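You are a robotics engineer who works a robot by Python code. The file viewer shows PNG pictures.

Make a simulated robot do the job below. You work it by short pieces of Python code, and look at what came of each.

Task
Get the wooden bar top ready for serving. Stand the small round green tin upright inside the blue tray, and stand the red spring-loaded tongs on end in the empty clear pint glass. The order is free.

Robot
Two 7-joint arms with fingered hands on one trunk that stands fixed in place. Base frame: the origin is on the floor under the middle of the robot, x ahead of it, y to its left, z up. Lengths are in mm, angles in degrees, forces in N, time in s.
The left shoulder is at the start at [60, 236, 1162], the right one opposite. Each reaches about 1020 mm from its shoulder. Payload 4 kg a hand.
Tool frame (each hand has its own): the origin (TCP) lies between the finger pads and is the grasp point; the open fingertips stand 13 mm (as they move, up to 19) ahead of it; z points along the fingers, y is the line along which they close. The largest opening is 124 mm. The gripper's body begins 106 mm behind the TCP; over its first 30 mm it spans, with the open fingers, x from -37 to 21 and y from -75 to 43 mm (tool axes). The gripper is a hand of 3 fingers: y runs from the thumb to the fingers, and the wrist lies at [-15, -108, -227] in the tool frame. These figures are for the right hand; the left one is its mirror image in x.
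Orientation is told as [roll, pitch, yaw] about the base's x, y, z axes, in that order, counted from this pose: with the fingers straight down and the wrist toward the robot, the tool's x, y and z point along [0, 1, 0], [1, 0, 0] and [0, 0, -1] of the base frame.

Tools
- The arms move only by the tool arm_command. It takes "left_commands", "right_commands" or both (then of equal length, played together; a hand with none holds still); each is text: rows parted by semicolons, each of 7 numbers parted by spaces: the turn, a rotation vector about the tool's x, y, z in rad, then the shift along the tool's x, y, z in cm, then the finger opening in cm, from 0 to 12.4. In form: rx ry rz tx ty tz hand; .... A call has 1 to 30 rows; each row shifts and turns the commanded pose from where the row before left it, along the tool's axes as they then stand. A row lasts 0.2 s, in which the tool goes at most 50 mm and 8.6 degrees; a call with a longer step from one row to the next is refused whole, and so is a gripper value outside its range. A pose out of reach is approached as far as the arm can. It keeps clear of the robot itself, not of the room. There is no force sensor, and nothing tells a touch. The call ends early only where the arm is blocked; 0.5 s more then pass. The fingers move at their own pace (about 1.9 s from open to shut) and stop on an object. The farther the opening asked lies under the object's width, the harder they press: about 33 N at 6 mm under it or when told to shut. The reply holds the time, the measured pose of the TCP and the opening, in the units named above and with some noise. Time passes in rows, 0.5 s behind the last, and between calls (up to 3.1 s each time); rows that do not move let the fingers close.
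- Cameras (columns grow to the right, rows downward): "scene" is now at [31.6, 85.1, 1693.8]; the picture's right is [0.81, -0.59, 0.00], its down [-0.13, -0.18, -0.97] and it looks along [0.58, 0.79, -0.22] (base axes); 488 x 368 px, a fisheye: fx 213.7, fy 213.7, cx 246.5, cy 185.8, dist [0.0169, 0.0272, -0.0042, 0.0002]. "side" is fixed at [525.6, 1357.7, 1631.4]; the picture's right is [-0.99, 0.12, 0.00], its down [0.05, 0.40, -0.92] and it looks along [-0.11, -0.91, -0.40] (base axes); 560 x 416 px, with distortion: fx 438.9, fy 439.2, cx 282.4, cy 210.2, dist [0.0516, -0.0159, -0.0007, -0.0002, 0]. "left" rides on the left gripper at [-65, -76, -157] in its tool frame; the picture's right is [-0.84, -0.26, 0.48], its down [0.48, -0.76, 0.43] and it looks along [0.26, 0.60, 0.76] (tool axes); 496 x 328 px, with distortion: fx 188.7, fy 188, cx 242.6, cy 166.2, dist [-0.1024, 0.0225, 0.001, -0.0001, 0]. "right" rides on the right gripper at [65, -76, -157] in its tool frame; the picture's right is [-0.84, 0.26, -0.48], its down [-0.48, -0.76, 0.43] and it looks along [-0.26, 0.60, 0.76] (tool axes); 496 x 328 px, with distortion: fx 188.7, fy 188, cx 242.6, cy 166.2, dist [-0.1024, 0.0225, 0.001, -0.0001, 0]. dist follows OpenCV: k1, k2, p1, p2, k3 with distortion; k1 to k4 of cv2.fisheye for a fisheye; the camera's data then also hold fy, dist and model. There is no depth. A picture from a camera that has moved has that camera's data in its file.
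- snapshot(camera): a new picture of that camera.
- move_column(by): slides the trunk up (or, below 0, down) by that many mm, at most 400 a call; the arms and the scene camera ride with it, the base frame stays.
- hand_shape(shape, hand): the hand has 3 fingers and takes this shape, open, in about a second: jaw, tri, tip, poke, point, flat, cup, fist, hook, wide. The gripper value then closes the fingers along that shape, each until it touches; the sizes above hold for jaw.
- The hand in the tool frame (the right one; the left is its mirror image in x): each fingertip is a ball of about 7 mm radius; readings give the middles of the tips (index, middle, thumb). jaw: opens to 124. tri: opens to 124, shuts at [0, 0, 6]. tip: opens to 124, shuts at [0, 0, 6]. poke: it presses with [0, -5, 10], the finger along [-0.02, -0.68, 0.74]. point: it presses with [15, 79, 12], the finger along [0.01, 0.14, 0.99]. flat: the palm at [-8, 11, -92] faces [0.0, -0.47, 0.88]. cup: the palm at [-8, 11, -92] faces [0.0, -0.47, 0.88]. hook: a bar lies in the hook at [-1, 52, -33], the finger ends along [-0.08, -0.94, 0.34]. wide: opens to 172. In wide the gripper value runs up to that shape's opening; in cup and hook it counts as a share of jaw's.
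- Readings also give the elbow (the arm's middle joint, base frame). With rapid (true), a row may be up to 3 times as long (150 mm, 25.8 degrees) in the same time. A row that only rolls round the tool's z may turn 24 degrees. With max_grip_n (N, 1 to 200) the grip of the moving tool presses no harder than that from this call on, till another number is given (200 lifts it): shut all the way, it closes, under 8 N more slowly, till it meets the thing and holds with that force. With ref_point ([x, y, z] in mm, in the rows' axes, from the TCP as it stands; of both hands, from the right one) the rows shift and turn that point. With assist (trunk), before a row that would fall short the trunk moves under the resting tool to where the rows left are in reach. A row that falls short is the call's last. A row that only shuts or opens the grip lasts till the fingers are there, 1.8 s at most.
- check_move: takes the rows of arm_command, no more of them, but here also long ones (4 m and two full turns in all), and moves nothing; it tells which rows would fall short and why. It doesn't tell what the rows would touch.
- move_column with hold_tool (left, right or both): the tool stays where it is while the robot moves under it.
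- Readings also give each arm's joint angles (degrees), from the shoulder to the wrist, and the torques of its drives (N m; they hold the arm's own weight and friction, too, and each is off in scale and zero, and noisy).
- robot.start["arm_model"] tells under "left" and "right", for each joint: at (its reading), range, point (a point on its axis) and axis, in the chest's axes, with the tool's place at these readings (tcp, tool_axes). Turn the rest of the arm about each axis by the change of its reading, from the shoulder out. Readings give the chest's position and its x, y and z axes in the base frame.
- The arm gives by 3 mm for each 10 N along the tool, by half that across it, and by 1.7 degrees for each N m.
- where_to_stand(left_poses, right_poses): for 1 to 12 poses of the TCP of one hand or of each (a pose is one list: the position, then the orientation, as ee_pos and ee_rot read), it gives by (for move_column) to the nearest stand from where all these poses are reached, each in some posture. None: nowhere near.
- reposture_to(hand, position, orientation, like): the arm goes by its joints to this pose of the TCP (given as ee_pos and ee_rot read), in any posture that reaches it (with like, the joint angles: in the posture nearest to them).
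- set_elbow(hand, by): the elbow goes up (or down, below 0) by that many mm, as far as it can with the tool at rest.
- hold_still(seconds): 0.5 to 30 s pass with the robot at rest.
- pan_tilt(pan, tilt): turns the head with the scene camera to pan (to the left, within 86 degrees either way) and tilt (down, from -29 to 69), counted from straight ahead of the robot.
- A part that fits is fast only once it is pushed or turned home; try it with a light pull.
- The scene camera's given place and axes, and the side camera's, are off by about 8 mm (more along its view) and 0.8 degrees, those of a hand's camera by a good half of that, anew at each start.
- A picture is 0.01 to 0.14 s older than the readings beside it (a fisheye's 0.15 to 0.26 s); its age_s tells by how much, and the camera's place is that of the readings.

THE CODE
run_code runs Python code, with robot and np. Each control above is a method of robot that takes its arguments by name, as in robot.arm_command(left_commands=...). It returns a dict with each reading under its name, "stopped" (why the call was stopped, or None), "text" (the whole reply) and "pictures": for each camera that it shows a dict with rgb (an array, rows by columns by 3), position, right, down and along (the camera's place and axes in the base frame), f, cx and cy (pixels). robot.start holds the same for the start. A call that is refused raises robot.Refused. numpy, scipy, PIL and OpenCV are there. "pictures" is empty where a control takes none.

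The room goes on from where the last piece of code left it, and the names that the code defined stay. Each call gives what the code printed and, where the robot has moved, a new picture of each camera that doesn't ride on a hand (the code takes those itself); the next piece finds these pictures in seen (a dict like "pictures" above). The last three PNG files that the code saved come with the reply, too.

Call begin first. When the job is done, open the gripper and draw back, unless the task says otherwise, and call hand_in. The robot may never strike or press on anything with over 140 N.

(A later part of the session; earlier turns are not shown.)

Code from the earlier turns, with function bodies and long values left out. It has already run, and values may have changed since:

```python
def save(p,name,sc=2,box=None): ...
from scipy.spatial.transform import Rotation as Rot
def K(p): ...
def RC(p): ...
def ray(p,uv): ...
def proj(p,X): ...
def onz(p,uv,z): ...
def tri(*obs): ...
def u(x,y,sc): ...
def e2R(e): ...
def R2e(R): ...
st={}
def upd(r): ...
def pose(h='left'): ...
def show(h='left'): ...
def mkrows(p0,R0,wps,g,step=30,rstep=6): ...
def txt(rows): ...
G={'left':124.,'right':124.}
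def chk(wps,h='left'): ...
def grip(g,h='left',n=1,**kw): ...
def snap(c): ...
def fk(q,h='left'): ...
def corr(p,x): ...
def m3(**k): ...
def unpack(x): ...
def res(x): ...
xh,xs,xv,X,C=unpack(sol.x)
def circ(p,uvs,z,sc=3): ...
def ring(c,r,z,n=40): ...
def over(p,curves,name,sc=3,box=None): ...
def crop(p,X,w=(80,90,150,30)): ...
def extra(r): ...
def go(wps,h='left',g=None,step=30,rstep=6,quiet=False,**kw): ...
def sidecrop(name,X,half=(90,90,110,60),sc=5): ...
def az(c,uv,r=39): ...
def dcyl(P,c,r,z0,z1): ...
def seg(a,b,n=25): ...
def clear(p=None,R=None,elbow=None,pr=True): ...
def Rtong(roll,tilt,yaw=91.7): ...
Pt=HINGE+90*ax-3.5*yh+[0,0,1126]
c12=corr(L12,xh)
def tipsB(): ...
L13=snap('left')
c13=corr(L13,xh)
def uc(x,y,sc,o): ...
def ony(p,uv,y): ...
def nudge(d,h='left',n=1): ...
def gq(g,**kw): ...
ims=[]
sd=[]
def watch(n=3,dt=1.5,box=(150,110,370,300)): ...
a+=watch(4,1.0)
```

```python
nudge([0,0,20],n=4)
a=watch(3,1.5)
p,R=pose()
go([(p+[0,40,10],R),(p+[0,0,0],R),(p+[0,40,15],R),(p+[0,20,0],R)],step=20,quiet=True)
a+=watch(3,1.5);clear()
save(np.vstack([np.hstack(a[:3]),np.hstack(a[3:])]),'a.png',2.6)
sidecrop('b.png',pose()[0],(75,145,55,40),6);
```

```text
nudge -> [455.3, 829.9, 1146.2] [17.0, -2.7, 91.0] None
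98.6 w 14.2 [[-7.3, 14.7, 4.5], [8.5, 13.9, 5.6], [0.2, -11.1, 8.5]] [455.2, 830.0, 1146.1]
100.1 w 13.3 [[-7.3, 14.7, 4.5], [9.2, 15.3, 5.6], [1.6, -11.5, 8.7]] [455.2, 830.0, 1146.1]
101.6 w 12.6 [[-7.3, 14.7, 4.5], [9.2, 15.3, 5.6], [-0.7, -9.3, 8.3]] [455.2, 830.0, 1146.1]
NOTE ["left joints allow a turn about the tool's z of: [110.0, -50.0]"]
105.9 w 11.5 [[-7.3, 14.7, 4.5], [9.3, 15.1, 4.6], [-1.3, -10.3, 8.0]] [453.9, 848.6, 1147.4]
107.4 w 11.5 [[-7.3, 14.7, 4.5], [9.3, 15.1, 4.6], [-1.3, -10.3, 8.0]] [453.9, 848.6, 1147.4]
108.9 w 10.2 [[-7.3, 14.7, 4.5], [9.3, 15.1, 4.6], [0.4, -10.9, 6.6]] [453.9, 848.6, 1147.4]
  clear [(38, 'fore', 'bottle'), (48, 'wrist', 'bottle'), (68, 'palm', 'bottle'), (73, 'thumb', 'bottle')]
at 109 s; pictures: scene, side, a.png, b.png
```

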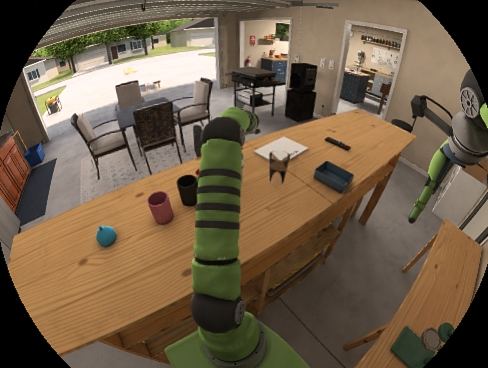

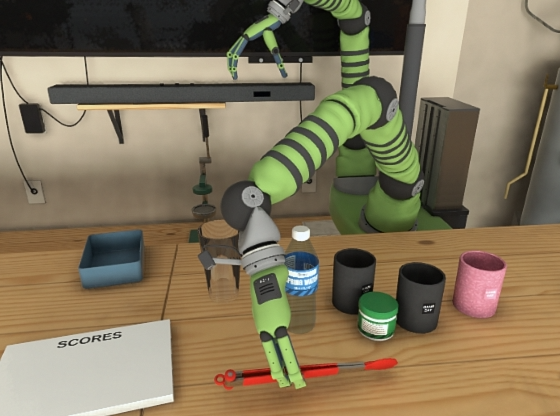

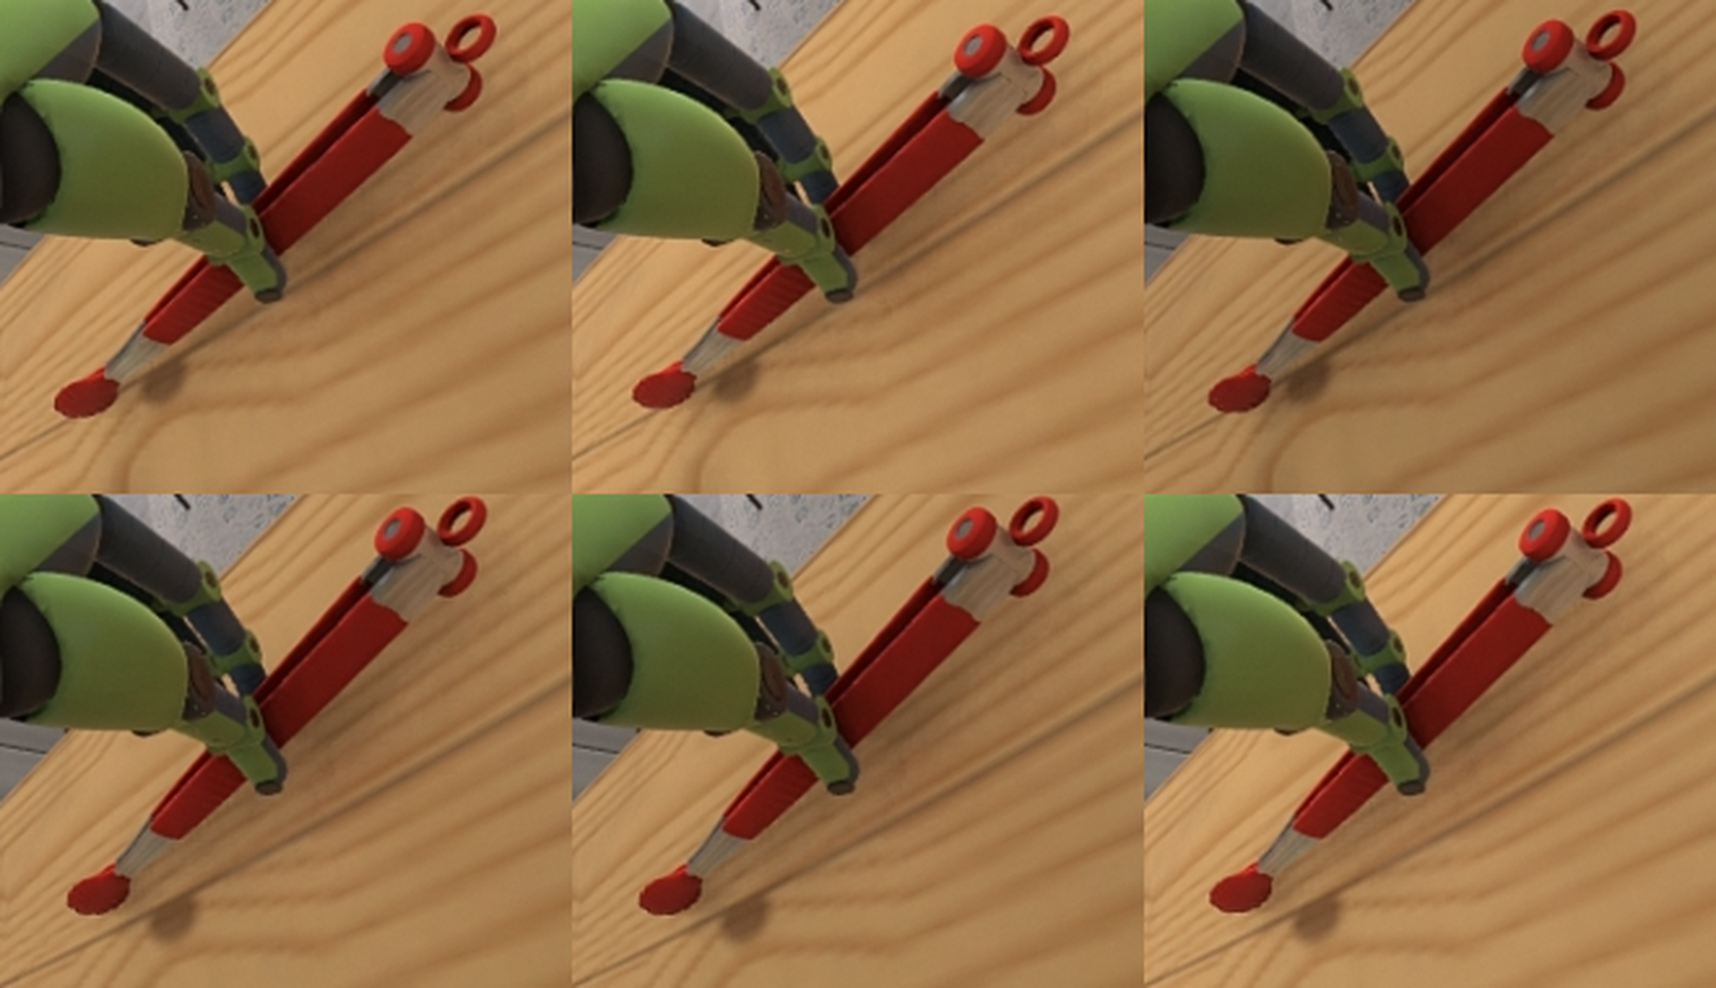

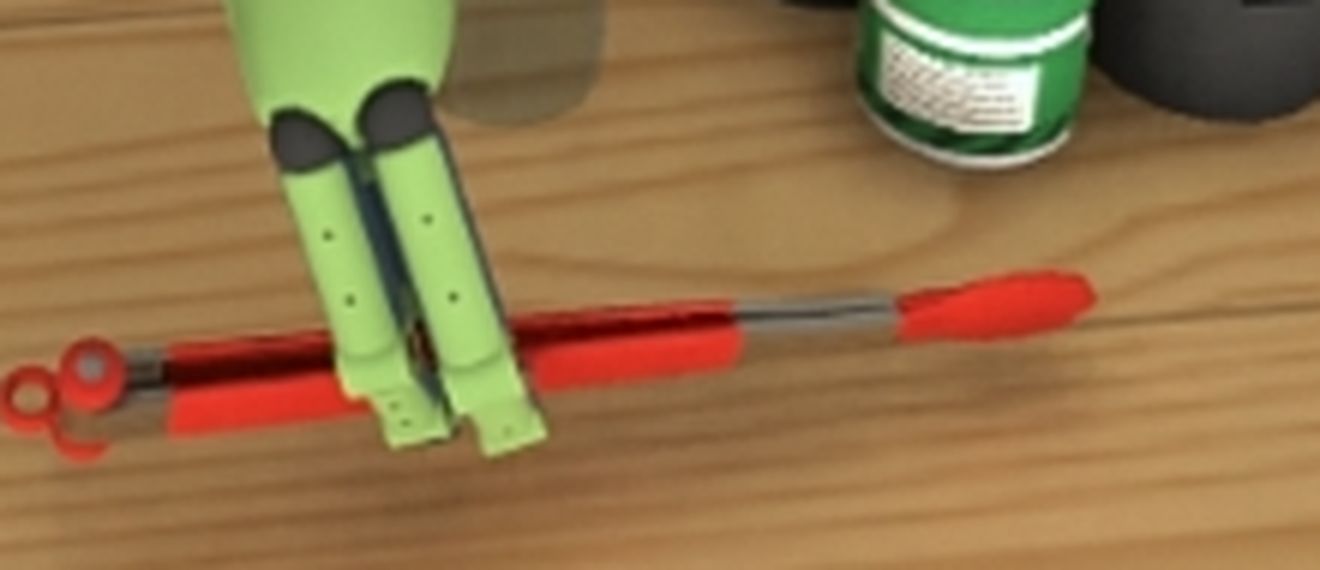

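```python
p0,R0_=pose()
d0=np.array([-np.cos(np.radians(6)),-0.03,-np.sin(np.radians(6))]);T0=p0+172*d0
wp=[]
for f in np.linspace(0,1,7)[1:]:
    Q=Rot.from_euler('y',-82*f,degrees=True).as_matrix()
    T=T0+np.array([90*f,5*f,14*min(1,3*f)])
    wp.append((T-172*Q@d0,Q@R0_))
    print(wp[-1][0],clear(wp[-1][0],wp[-1][1],np.array([200-150*f,450,1500]),pr=False)[:2])
chk(wp)
```

```text
[ 459.8  849.4 1194.3] [(50, 'wrist', 'bottle'), (70, 'palm', 'bottle')]
[ 456.5  850.3 1237.9] [(71, 'wrist', 'bottle'), (77, 'thumb', 'bottle')]
[ 445.1  851.1 1269.2] [(81, 'thumb', 'bottle'), (93, 'wrist', 'bottle')]
[ 427.1  851.9 1293.4] [(88, 'thumb', 'bottle'), (116, 'wrist', 'bottle')]
[ 404.3  852.8 1309. ] [(99, 'thumb', 'bottle'), (140, 'wrist', 'bottle')]
[ 378.8  853.6 1315.3] [(114, 'thumb', 'bottle'), (126, 'wrist', 'cup1')]
12 every row is in reach
left fingertips at the last pose, as now bent (base frame): [[387.0, 868.0, 1320.0], [380.0, 869.0, 1305.0], [386.0, 843.0, 1312.0]]
at 109 s; pictures: scene, side
```

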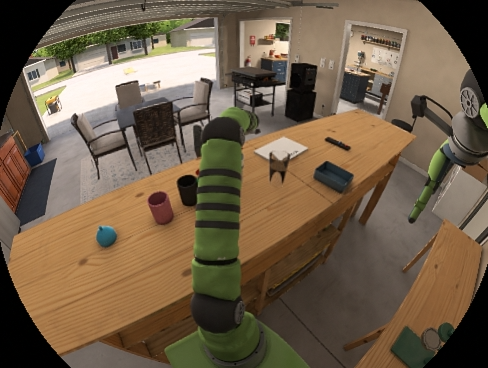

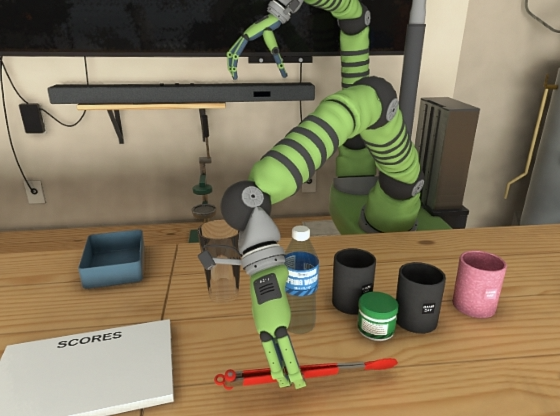

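```python
box=(150,90,380,310)
def hc(): return snap('left')['rgb'][box[1]:box[3],box[0]:box[2]]
a=[hc()]
go(wp[:3],step=20,rstep=4.6);clear();a.append(hc())
if st['left_grip_width']>7:
    go(wp[3:],step=20,rstep=4.6);clear()
L14=snap('left');S14=snap('side');P14=pose();a.append(L14['rgb'][box[1]:box[3],box[0]:box[2]])
save(np.hstack(a),'a.png',2.5);save(S14,'b.png',3)
```

```text
NOTE ["left joints allow a turn about the tool's z of: [10.0, -90.0]"]
t 111.2 stop None pos [445.7, 852.2, 1267.3] rot [-23.6, -1.8, 92.5] w 10.2 
  q [49.2, 9.0, -4.7, 84.0, -31.9, 28.6, 62.8] elbow [124.7, 443.7, 1552.6] chest [1.2, 2.0, 1216.6] 
  tq [-2.36, -23.47, 3.15, -8.67, -0.26, -0.85, 0.06] tips [[-7.3, 14.7, 4.5], [9.3, 15.1, 4.6], [0.5, -10.2, 6.2]]
  err [-0.6 -1.1  1.9] 0.3
  clear [(82, 'thumb', 'bottle'), (92, 'wrist', 'bottle'), (98, 'palm', 'bottle'), (121, 'cam', 'bottle')]
NOTE ["left joints allow a turn about the tool's z of: [180.0, -10.0]"]
t 113.6 stop None pos [378.1, 853.5, 1318.6] rot [-64.5, 0.2, 92.5] w 10.1 
  q [80.9, 1.5, 6.4, 102.3, 102.2, 29.4, -48.0] elbow [71.9, 418.4, 1574.8] chest [0.8, 2.4, 1216.5] 
  tq [-0.65, -22.09, 2.03, -8.26, 0.66, 0.92, 0.05] tips [[-7.3, 14.7, 4.5], [9.1, 14.0, 4.4], [0.5, -10.2, 6.2]]
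  err [ 0.7  0.1 -3.3] 0.4
  clear [(116, 'thumb', 'bottle'), (130, 'wrist', 'cup1'), (147, 'fore', 'cup1'), (147, 'palm', 'cup1')]
at 114 s; pictures: scene, side, a.png, b.png
```

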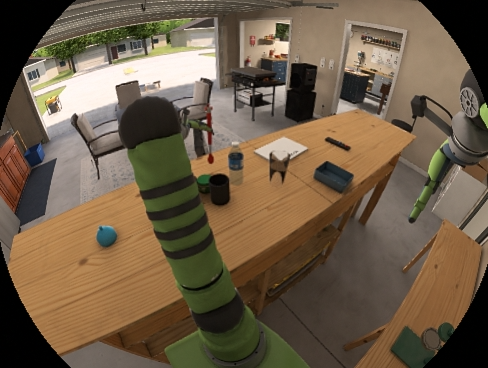

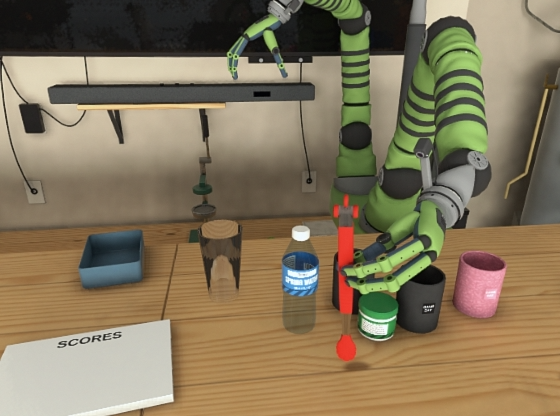

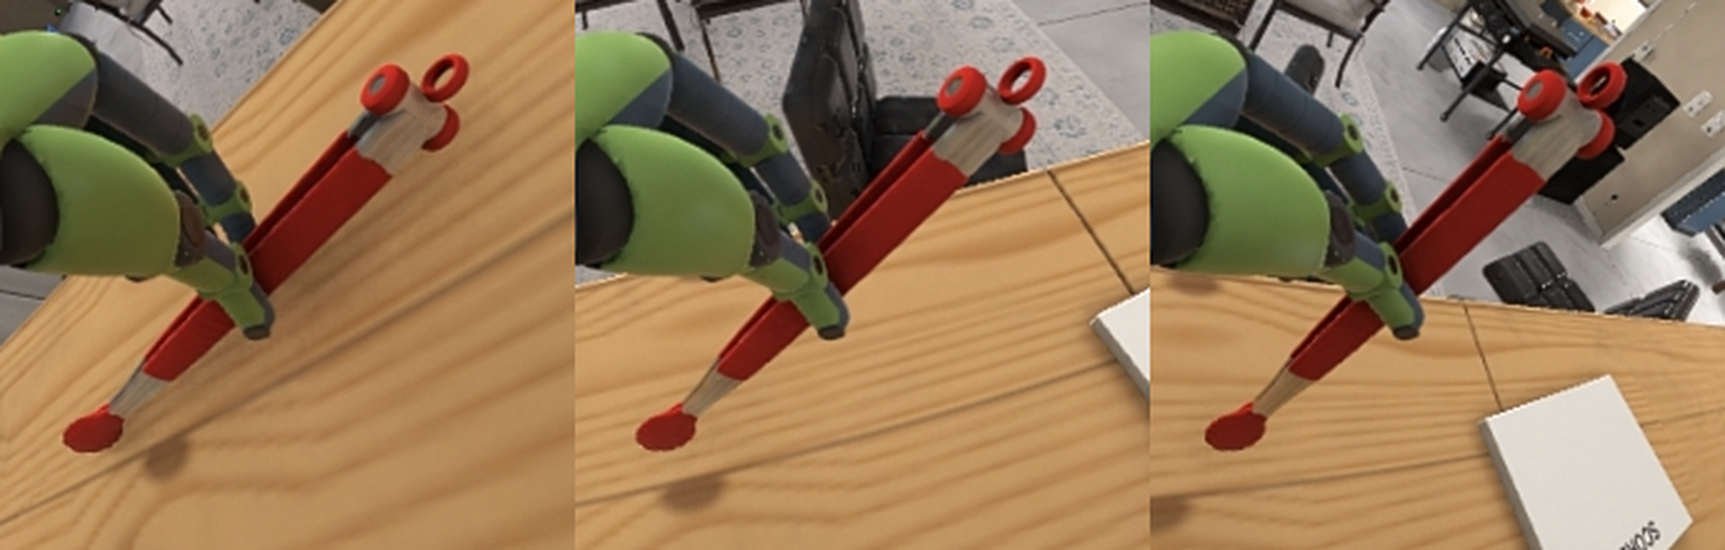

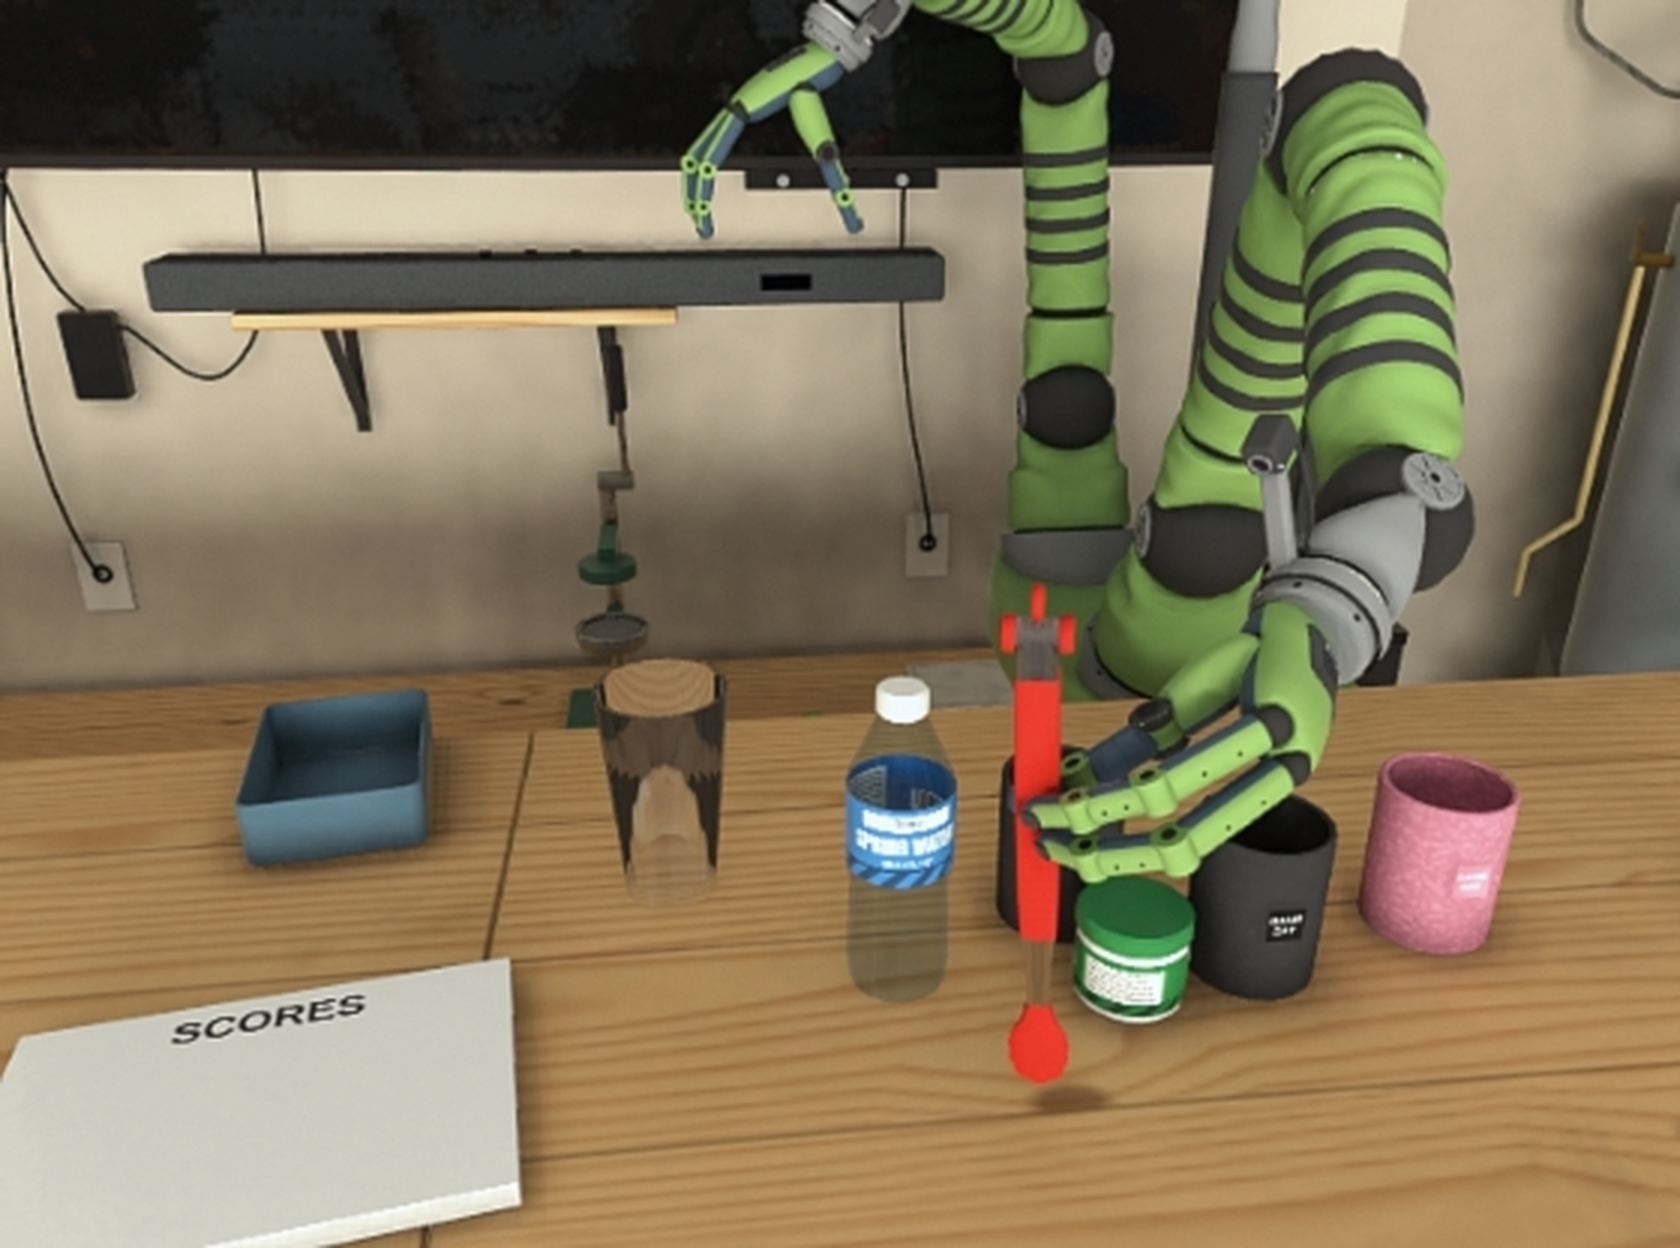

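```python
c14=corr(L14,xh);cs=corr(S14,xs);SC14=seen['scene']
def h3(x,y): return uc(x-1150,y,2.5,(150,90))
ring_,_=tri((c14,h3(1601,86)),(cs,u(1039,603,3)));print('ring',ring_,_)
cap1,_=tri((c14,h3(1533,93)),(cs,u(1075,634,3)));print('cap',cap1,_)
tipc,_=tri((c14,h3(1235,430)),(cs,u(1038,1049,3)));print('tip pad centre',tipc,_)
tipe,_=tri((c14,h3(1208,443)),(cs,u(1039,1082,3)));print('tip end',tipe,_)
print(P14[0],np.linalg.norm(ring_-tipe),(tipe-ring_)/np.linalg.norm(tipe-ring_)*100)
over(SC14,[[ring_],[tipe],ring((553,588),42,1257)],'a.png',8,(170,90,300,200))
over(c14,[[ring_],[tipe],[tipc]],'b.png',6,(150,90,380,310))
```

```text
ring [ 390.9  867.6 1421.1] [1.5, 1.5]
cap [ 376.1  871.8 1407.8] [0.9, 0.9]
tip pad centre [ 370.6  845.  1170.6] [0.1, 0.1]
tip end [ 365.5  843.6 1146.6] [3.0, 3.0]
[ 378.1  853.5 1318.6] 276.7349548147664 [ -9.2  -8.7 -99.2]
at 114 s; pictures: a.png, b.png
```

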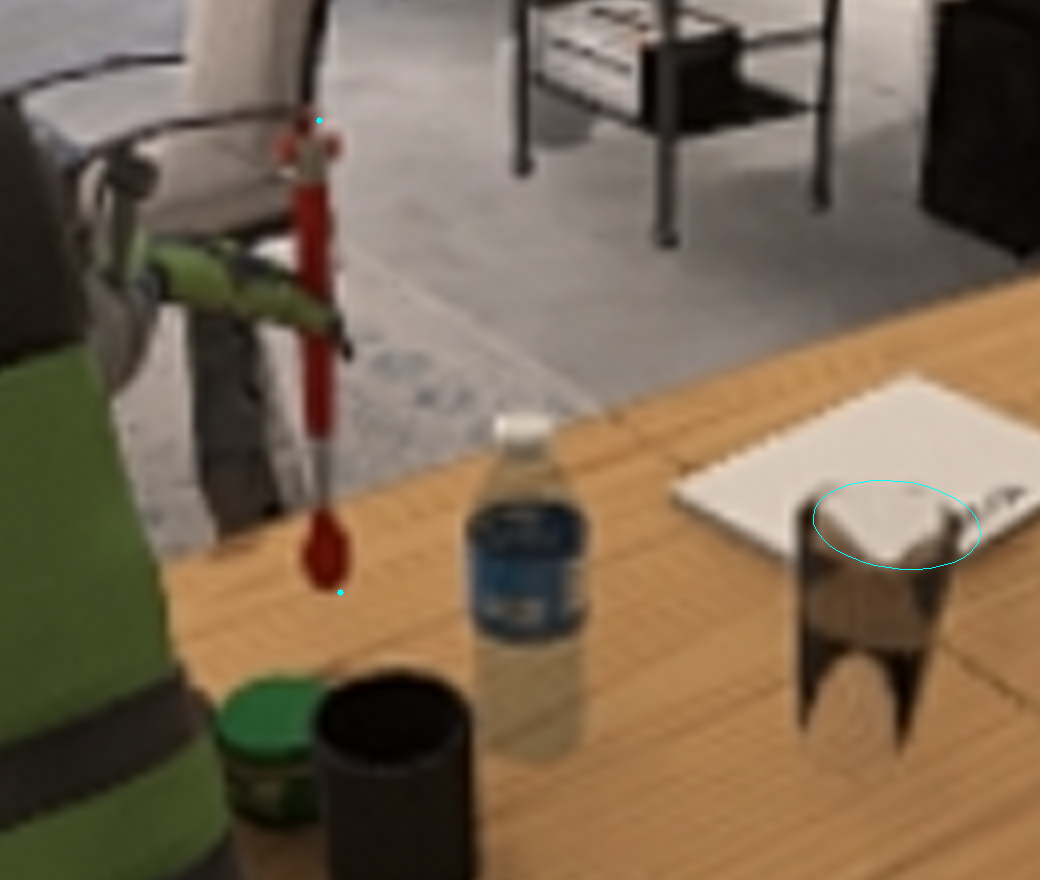

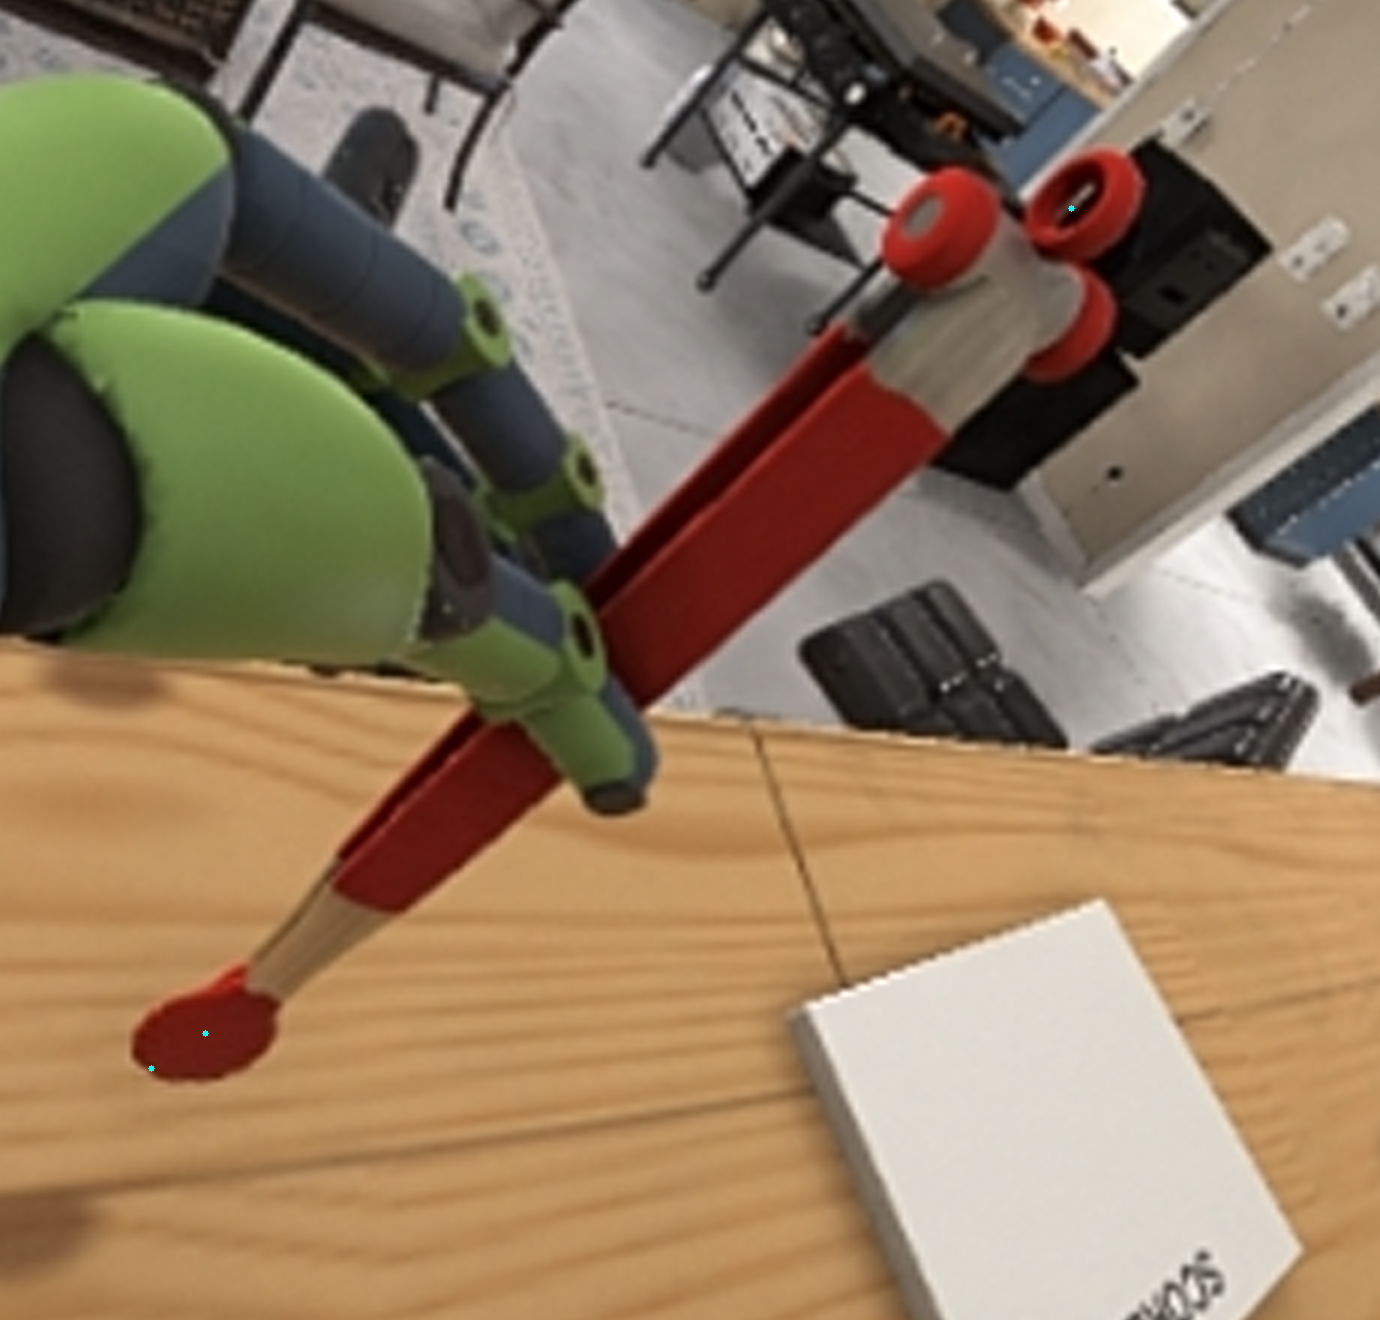

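```python
p,R=P14
dT=R.T@((tipc-ring_)/np.linalg.norm(tipc-ring_));tipT=R.T@(tipc+22*(tipc-ring_)/np.linalg.norm(tipc-ring_)-p)
print(np.round(dT,3).tolist(),tipT)
def align(a,b):
    v=np.cross(a,b);return Rot.from_rotvec(v/np.linalg.norm(v)*np.arccos(np.clip(a@b,-1,1))).as_matrix()
Rv=align(R@dT,np.array([0,0,-1.]))@R;print(R2e(Rv))
GL=np.array([552.8,588,0])
def attip(T,R=None):
    R=Rv if R is None else R
    return (np.array(T,float)-R@tipT,R)
wp=[attip([400,845,1240]),attip([520,790,1285]),attip(GL+[0,0,1290])]
for w in wp: print(w[0],clear(w[0],w[1],np.array([80,400,1570]),pr=False)[:2])
chk(wp+[attip(GL+[0,0,1120])])
```

```text
[0.933, -0.082, 0.351] [157.5  -9.4  64.3]
[-69.4  -4.7  92.7]
[ 395.5  840.2 1410.3] [(144, 'thumb', 'bottle'), (186, 'wrist', 'bottle')]
[ 515.5  785.2 1455.3] [(153, 'wrist', 'bottle'), (158, 'thumb', 'bottle')]
[ 548.3  583.2 1460.3] [(183, 'palm', 'bottle'), (202, 'thumb', 'glass')]
14 every row is in reach
left fingertips at the last pose, as now bent (base frame): [[557.0, 597.0, 1296.0], [550.0, 599.0, 1280.0], [557.0, 574.0, 1286.0]]
at 114 s; pictures: scene, side
```

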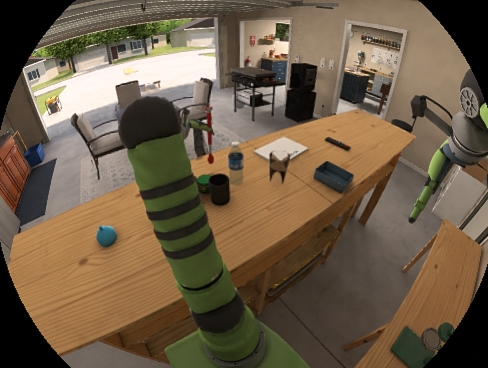

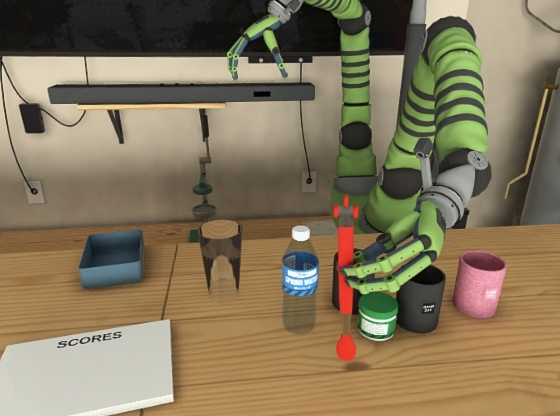

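```python
go(wp,step=22,rstep=4);clear()
def tongview(n1='a.png',n2='b.png'):
    L=snap('left');S=snap('side');p,R=pose();T=p+R@tipT
    cur=[[T],[T-22*R@dT],[T-275*R@dT],ring(GL,42,1257),ring(GL,29,1109)]
    over(corr(L,xh),cur,n1,5,(130,90,380,328));over(corr(S,xs),cur,n2,4,(130,20,380,320));print('tip',T)
    return L,S
L15,S15=tongview()
```

```text
NOTE ["left joints allow a turn about the tool's z of: [160.0, -70.0]"]
t 118.5 stop None pos [550.1, 582.5, 1457.6] rot [-69.5, -4.7, 93.1] w 11.0 
  q [95.2, -32.4, 47.9, 117.9, 142.1, 10.9, -59.9] elbow [105.0, 181.8, 1608.0] chest [1.4, 0.3, 1218.3] 
  tq [-3.0, -3.71, -1.32, -9.52, 0.11, 1.02, 0.08] tips [[-7.3, 14.7, 4.5], [8.7, 14.8, 4.9], [-0.1, -10.4, 7.9]]
  err [-1.8  0.7  2.7] 0.4
  clear [(182, 'palm', 'bottle'), (199, 'thumb', 'glass'), (212, 'palm', 'glass'), (218, 'thumb', 'bottle')]
tip [ 555.   587.3 1287.3]
at 119 s; pictures: scene, side, a.png, b.png
```

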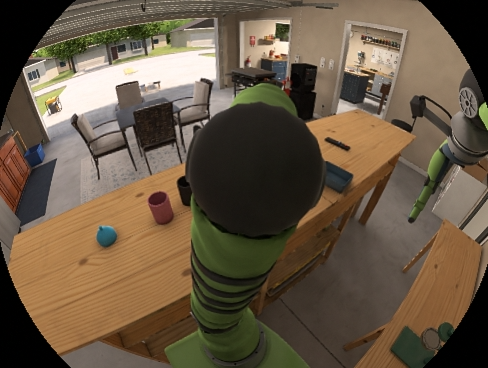

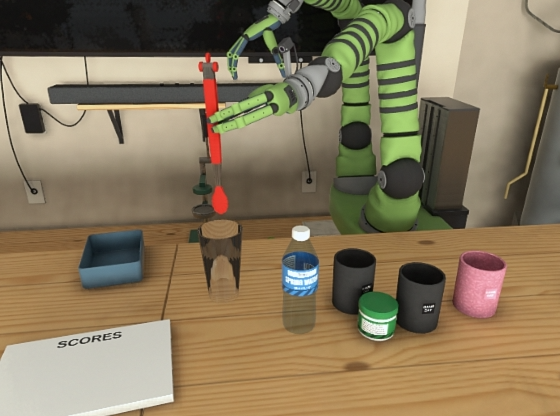

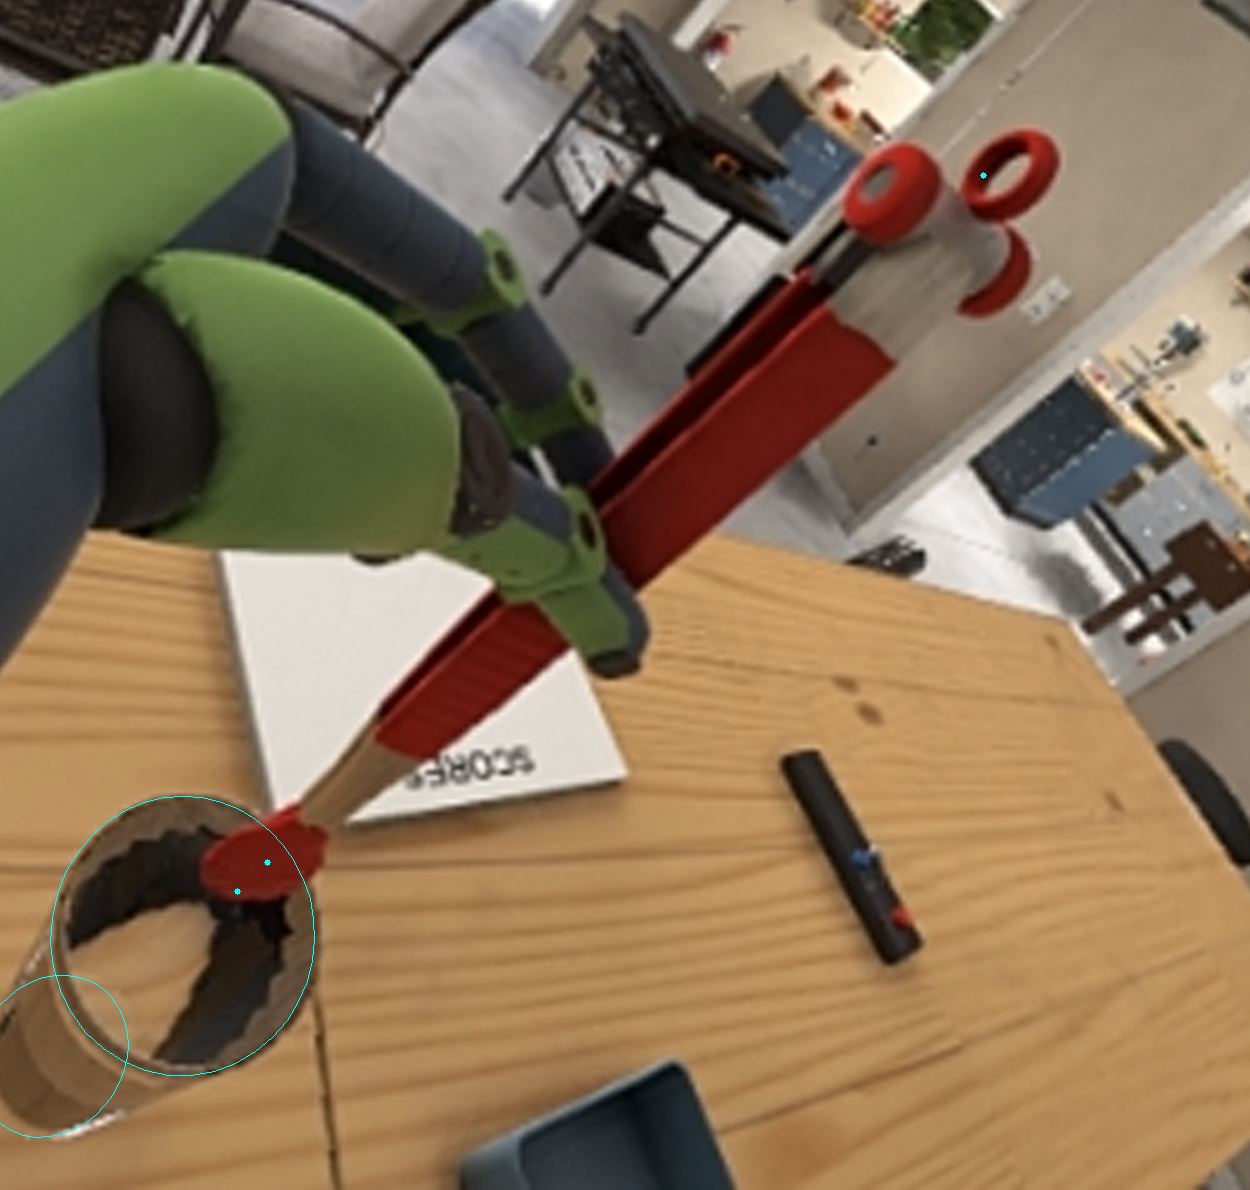

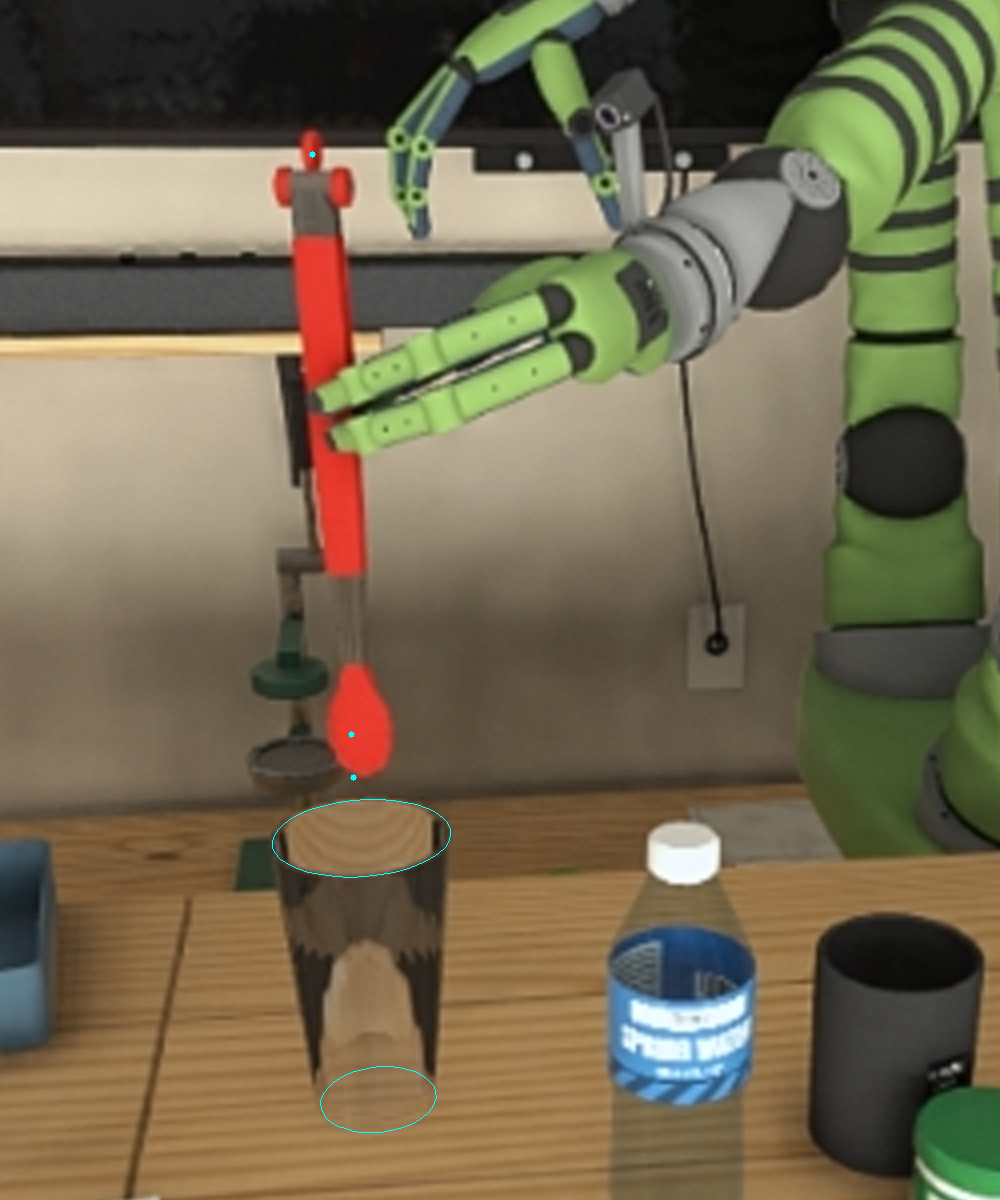

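```python
go([attip(GL+[2.5,0,1225])],step=14);clear()
go([attip(GL+[2.5,0,1142])],step=14);clear()
L16,S16=tongview()
```

```text
NOTE ["left joints allow a turn about the tool's z of: [280.0, -70.0]"]
t 120.2 stop None pos [548.9, 583.6, 1397.9] rot [-69.5, -4.8, 92.4] w 11.0 
  q [107.5, -35.8, 55.4, 124.5, 147.9, 22.8, -61.5] elbow [155.2, 170.2, 1597.9] chest [1.5, 0.2, 1218.3] 
  tq [-3.07, -0.49, -2.52, -8.44, 0.3, 1.18, 0.07] tips [[-7.3, 14.7, 4.5], [8.7, 14.8, 4.9], [-0.1, -10.4, 7.9]]
  err [ 1.9 -0.4 -2.6] 0.3
  clear [(129, 'palm', 'bottle'), (140, 'thumb', 'glass'), (154, 'palm', 'glass'), (175, 'thumb', 'bottle')]
NOTE ["left joints allow a turn about the tool's z of: [20.0, -70.0]"]
t 122.0 stop None pos [553.2, 584.0, 1311.3] rot [-69.6, -4.8, 92.4] w 9.5 
  q [123.2, -39.5, 68.6, 131.3, 158.7, 36.8, -66.2] elbow [223.1, 172.4, 1575.9] chest [1.8, 0.3, 1217.9] 
  tq [-3.69, 3.18, -3.16, -6.96, 0.61, 1.28, 0.04] tips [[-7.3, 14.7, 4.5], [8.7, 14.8, 4.9], [-1.9, -10.1, 7.1]]
  err [-2.4 -0.8  1. ] 0.4
  clear [(54, 'thumb', 'glass'), (73, 'palm', 'glass'), (75, 'palm', 'bottle'), (118, 'wrist', 'glass')]
tip [ 558.4  589.  1141. ]
at 122 s; pictures: scene, side, a.png, b.png
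```

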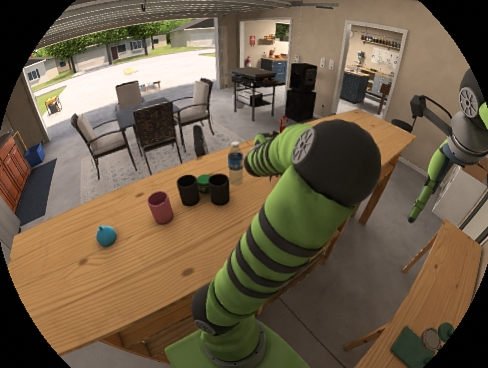

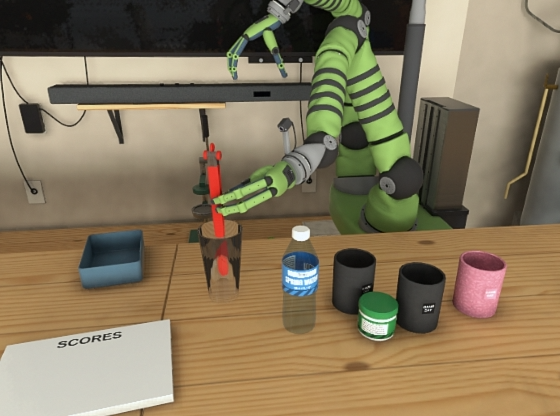

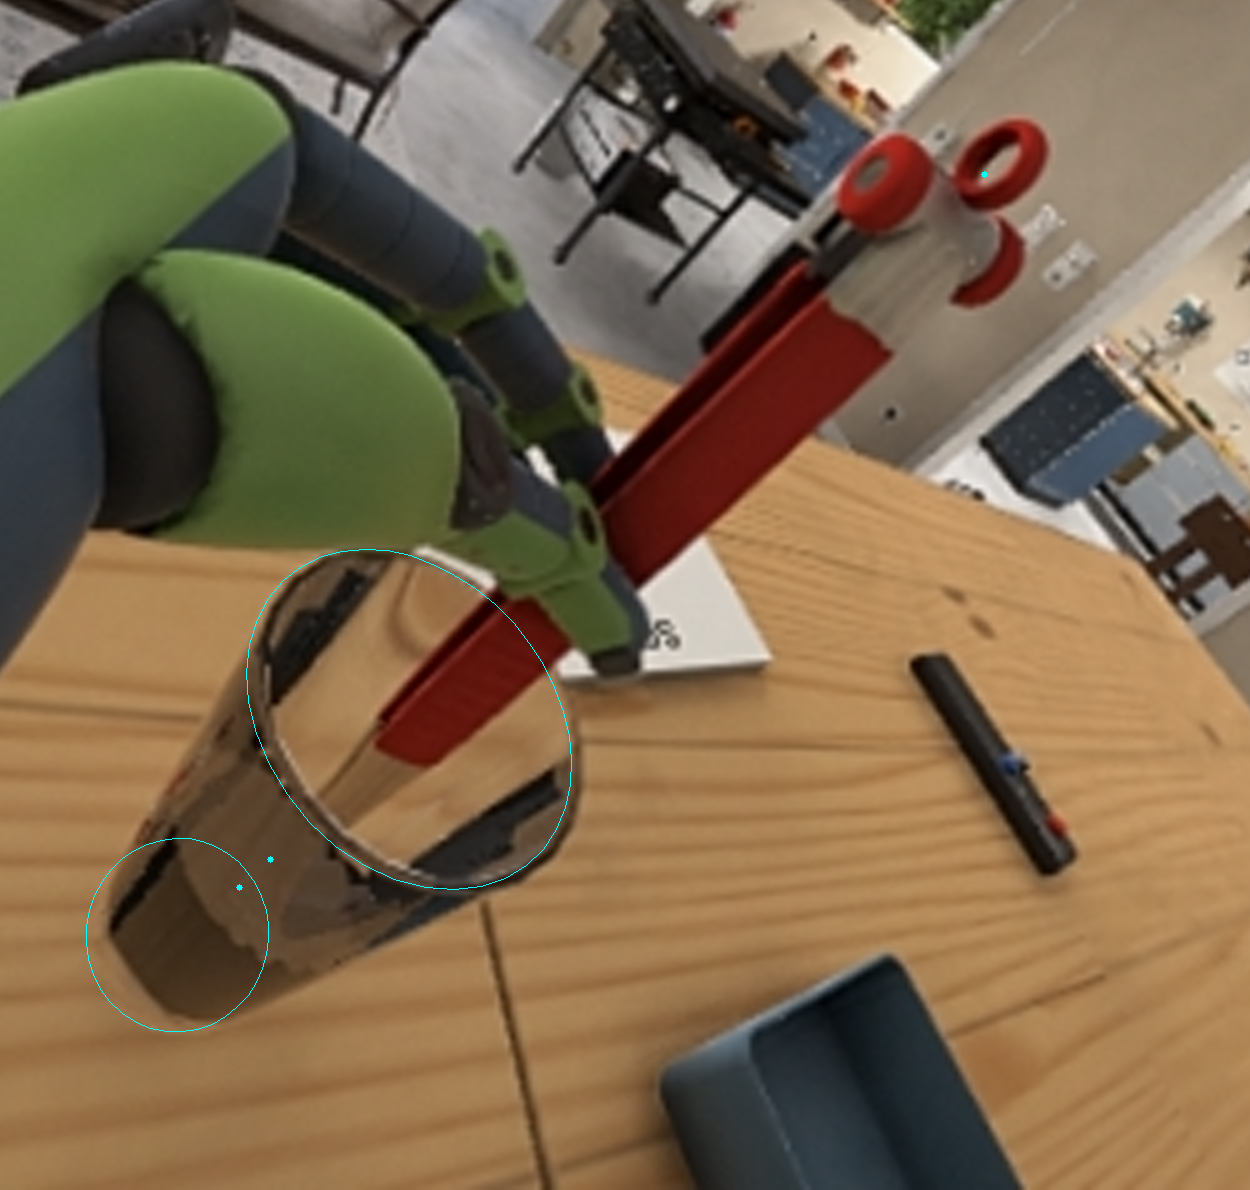

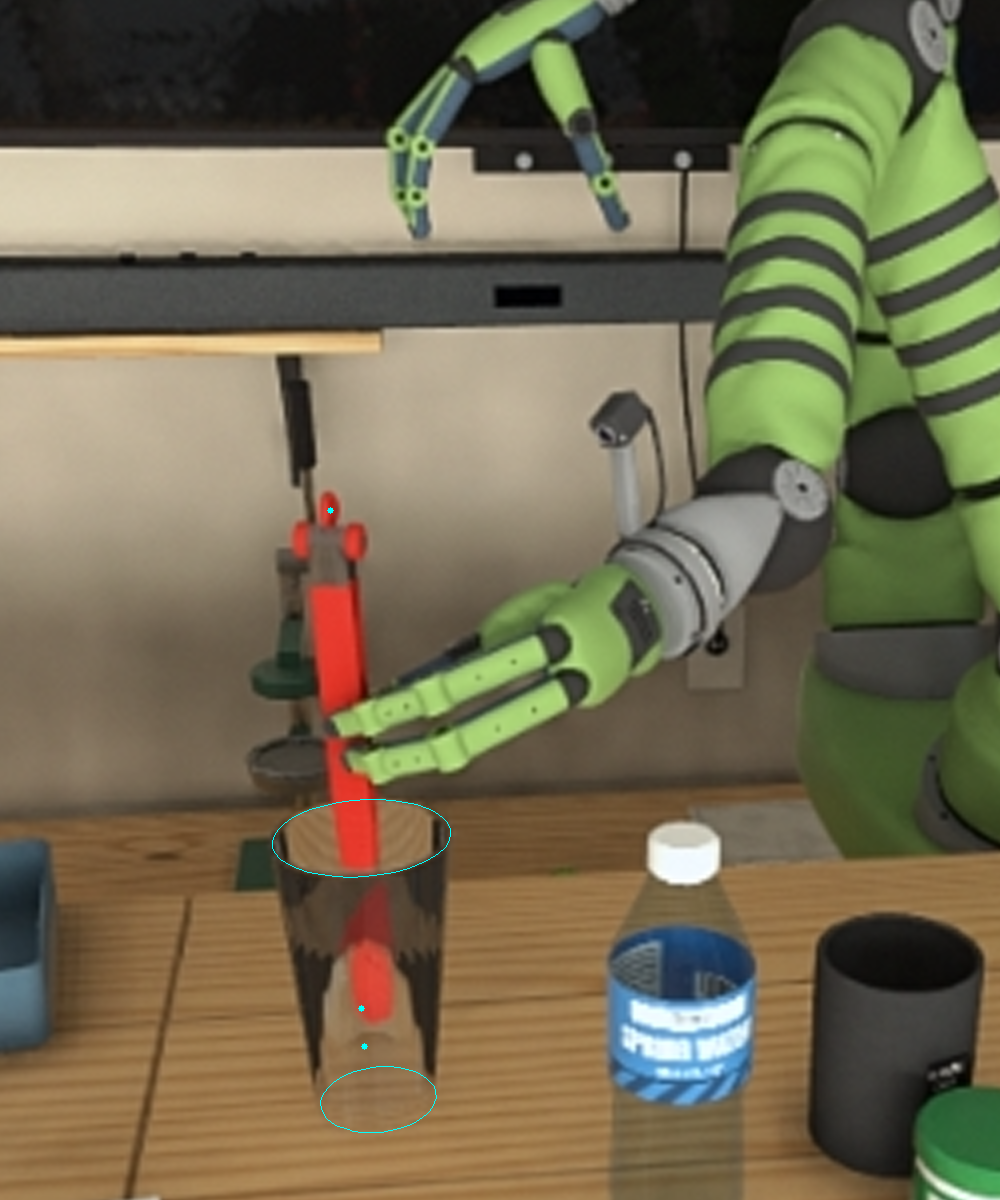

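```python
p,R=pose()
chk([(p+[0,0,-26],R),(p+[-60,0,0],R),(p+[-80,0,160],R)])
def redc(img,box):
    a=img[box[1]:box[3],box[0]:box[2]].astype(float);m=np.clip((a[...,0]-1.9*np.maximum(a[...,1],a[...,2]))/20,0,1)
    yy,xx=np.mgrid[box[1]:box[3],box[0]:box[2]];return np.round([(m*xx).sum()/m.sum(),(m*yy).sum()/m.sum()],2).tolist()
print(redc(L16['rgb'],(315,105,350,140)),redc(L15['rgb'],(315,105,350,140)))
ims=[]
for i in range(4):
    nudge([0,0,-4]);L=snap('left');S=snap('side');ims.append(L['rgb'][100:300,140:350])
    p,R=pose();print('   tip',p+R@tipT,redc(L['rgb'],(315,105,350,140)),'side hinge',redc(S['rgb'],(195,135,230,185)),st['left_fingertips'],st['left_joint torques'])
save(np.hstack(ims),'a.png',2)
save(S,'b.png',6,(170,130,300,320))
```

```text
7 every row is in reach
left fingertips at the last pose, as now bent (base frame): [[479.0, 597.0, 1479.0], [473.0, 599.0, 1464.0], [480.0, 574.0, 1470.0]]
[329.2, 123.74] [329.89, 125.32]
nudge -> [553.3, 583.0, 1307.9] [-69.5, -4.8, 92.5] None
   tip [ 558.2  588.  1137.6] [329.21, 123.83] side hinge [213.69, 168.92] [[-7.3, 14.7, 4.5], [8.7, 14.8, 4.9], [-1.9, -10.1, 7.1]] [-4.33, 3.45, -3.59, -6.9, 0.49, 1.33, 0.06]
nudge -> [552.0, 583.0, 1303.9] [-69.5, -4.8, 92.5] None
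   tip [ 556.9  588.  1133.6] [329.08, 123.79] side hinge [213.95, 169.65] [[-7.3, 14.7, 4.5], [8.7, 14.8, 4.9], [-1.9, -10.1, 7.1]] [-3.69, 3.23, -3.13, -6.67, 0.66, 1.31, 0.05]
nudge -> [551.4, 582.1, 1301.6] [-69.5, -4.8, 92.4] None
   tip [ 556.3  587.1 1131.3] [329.69, 125.5] side hinge [214.19, 170.3] [[-7.3, 14.7, 4.5], [8.7, 14.8, 4.9], [0.4, -10.2, 8.0]] [-3.74, 4.3, -3.26, -7.21, 0.49, 1.17, 0.1]
nudge -> [552.2, 583.9, 1299.6] [-69.5, -4.8, 92.4] None
   tip [ 557.1  588.9 1129.3] [329.56, 125.63] side hinge [214.17, 170.86] [[-7.3, 14.7, 4.5], [8.7, 14.8, 4.9], [0.4, -10.2, 8.0]] [-3.79, 4.23, -3.22, -6.63, 0.65, 1.33, 0.06]
at 125 s; pictures: scene, side, a.png, b.png
```

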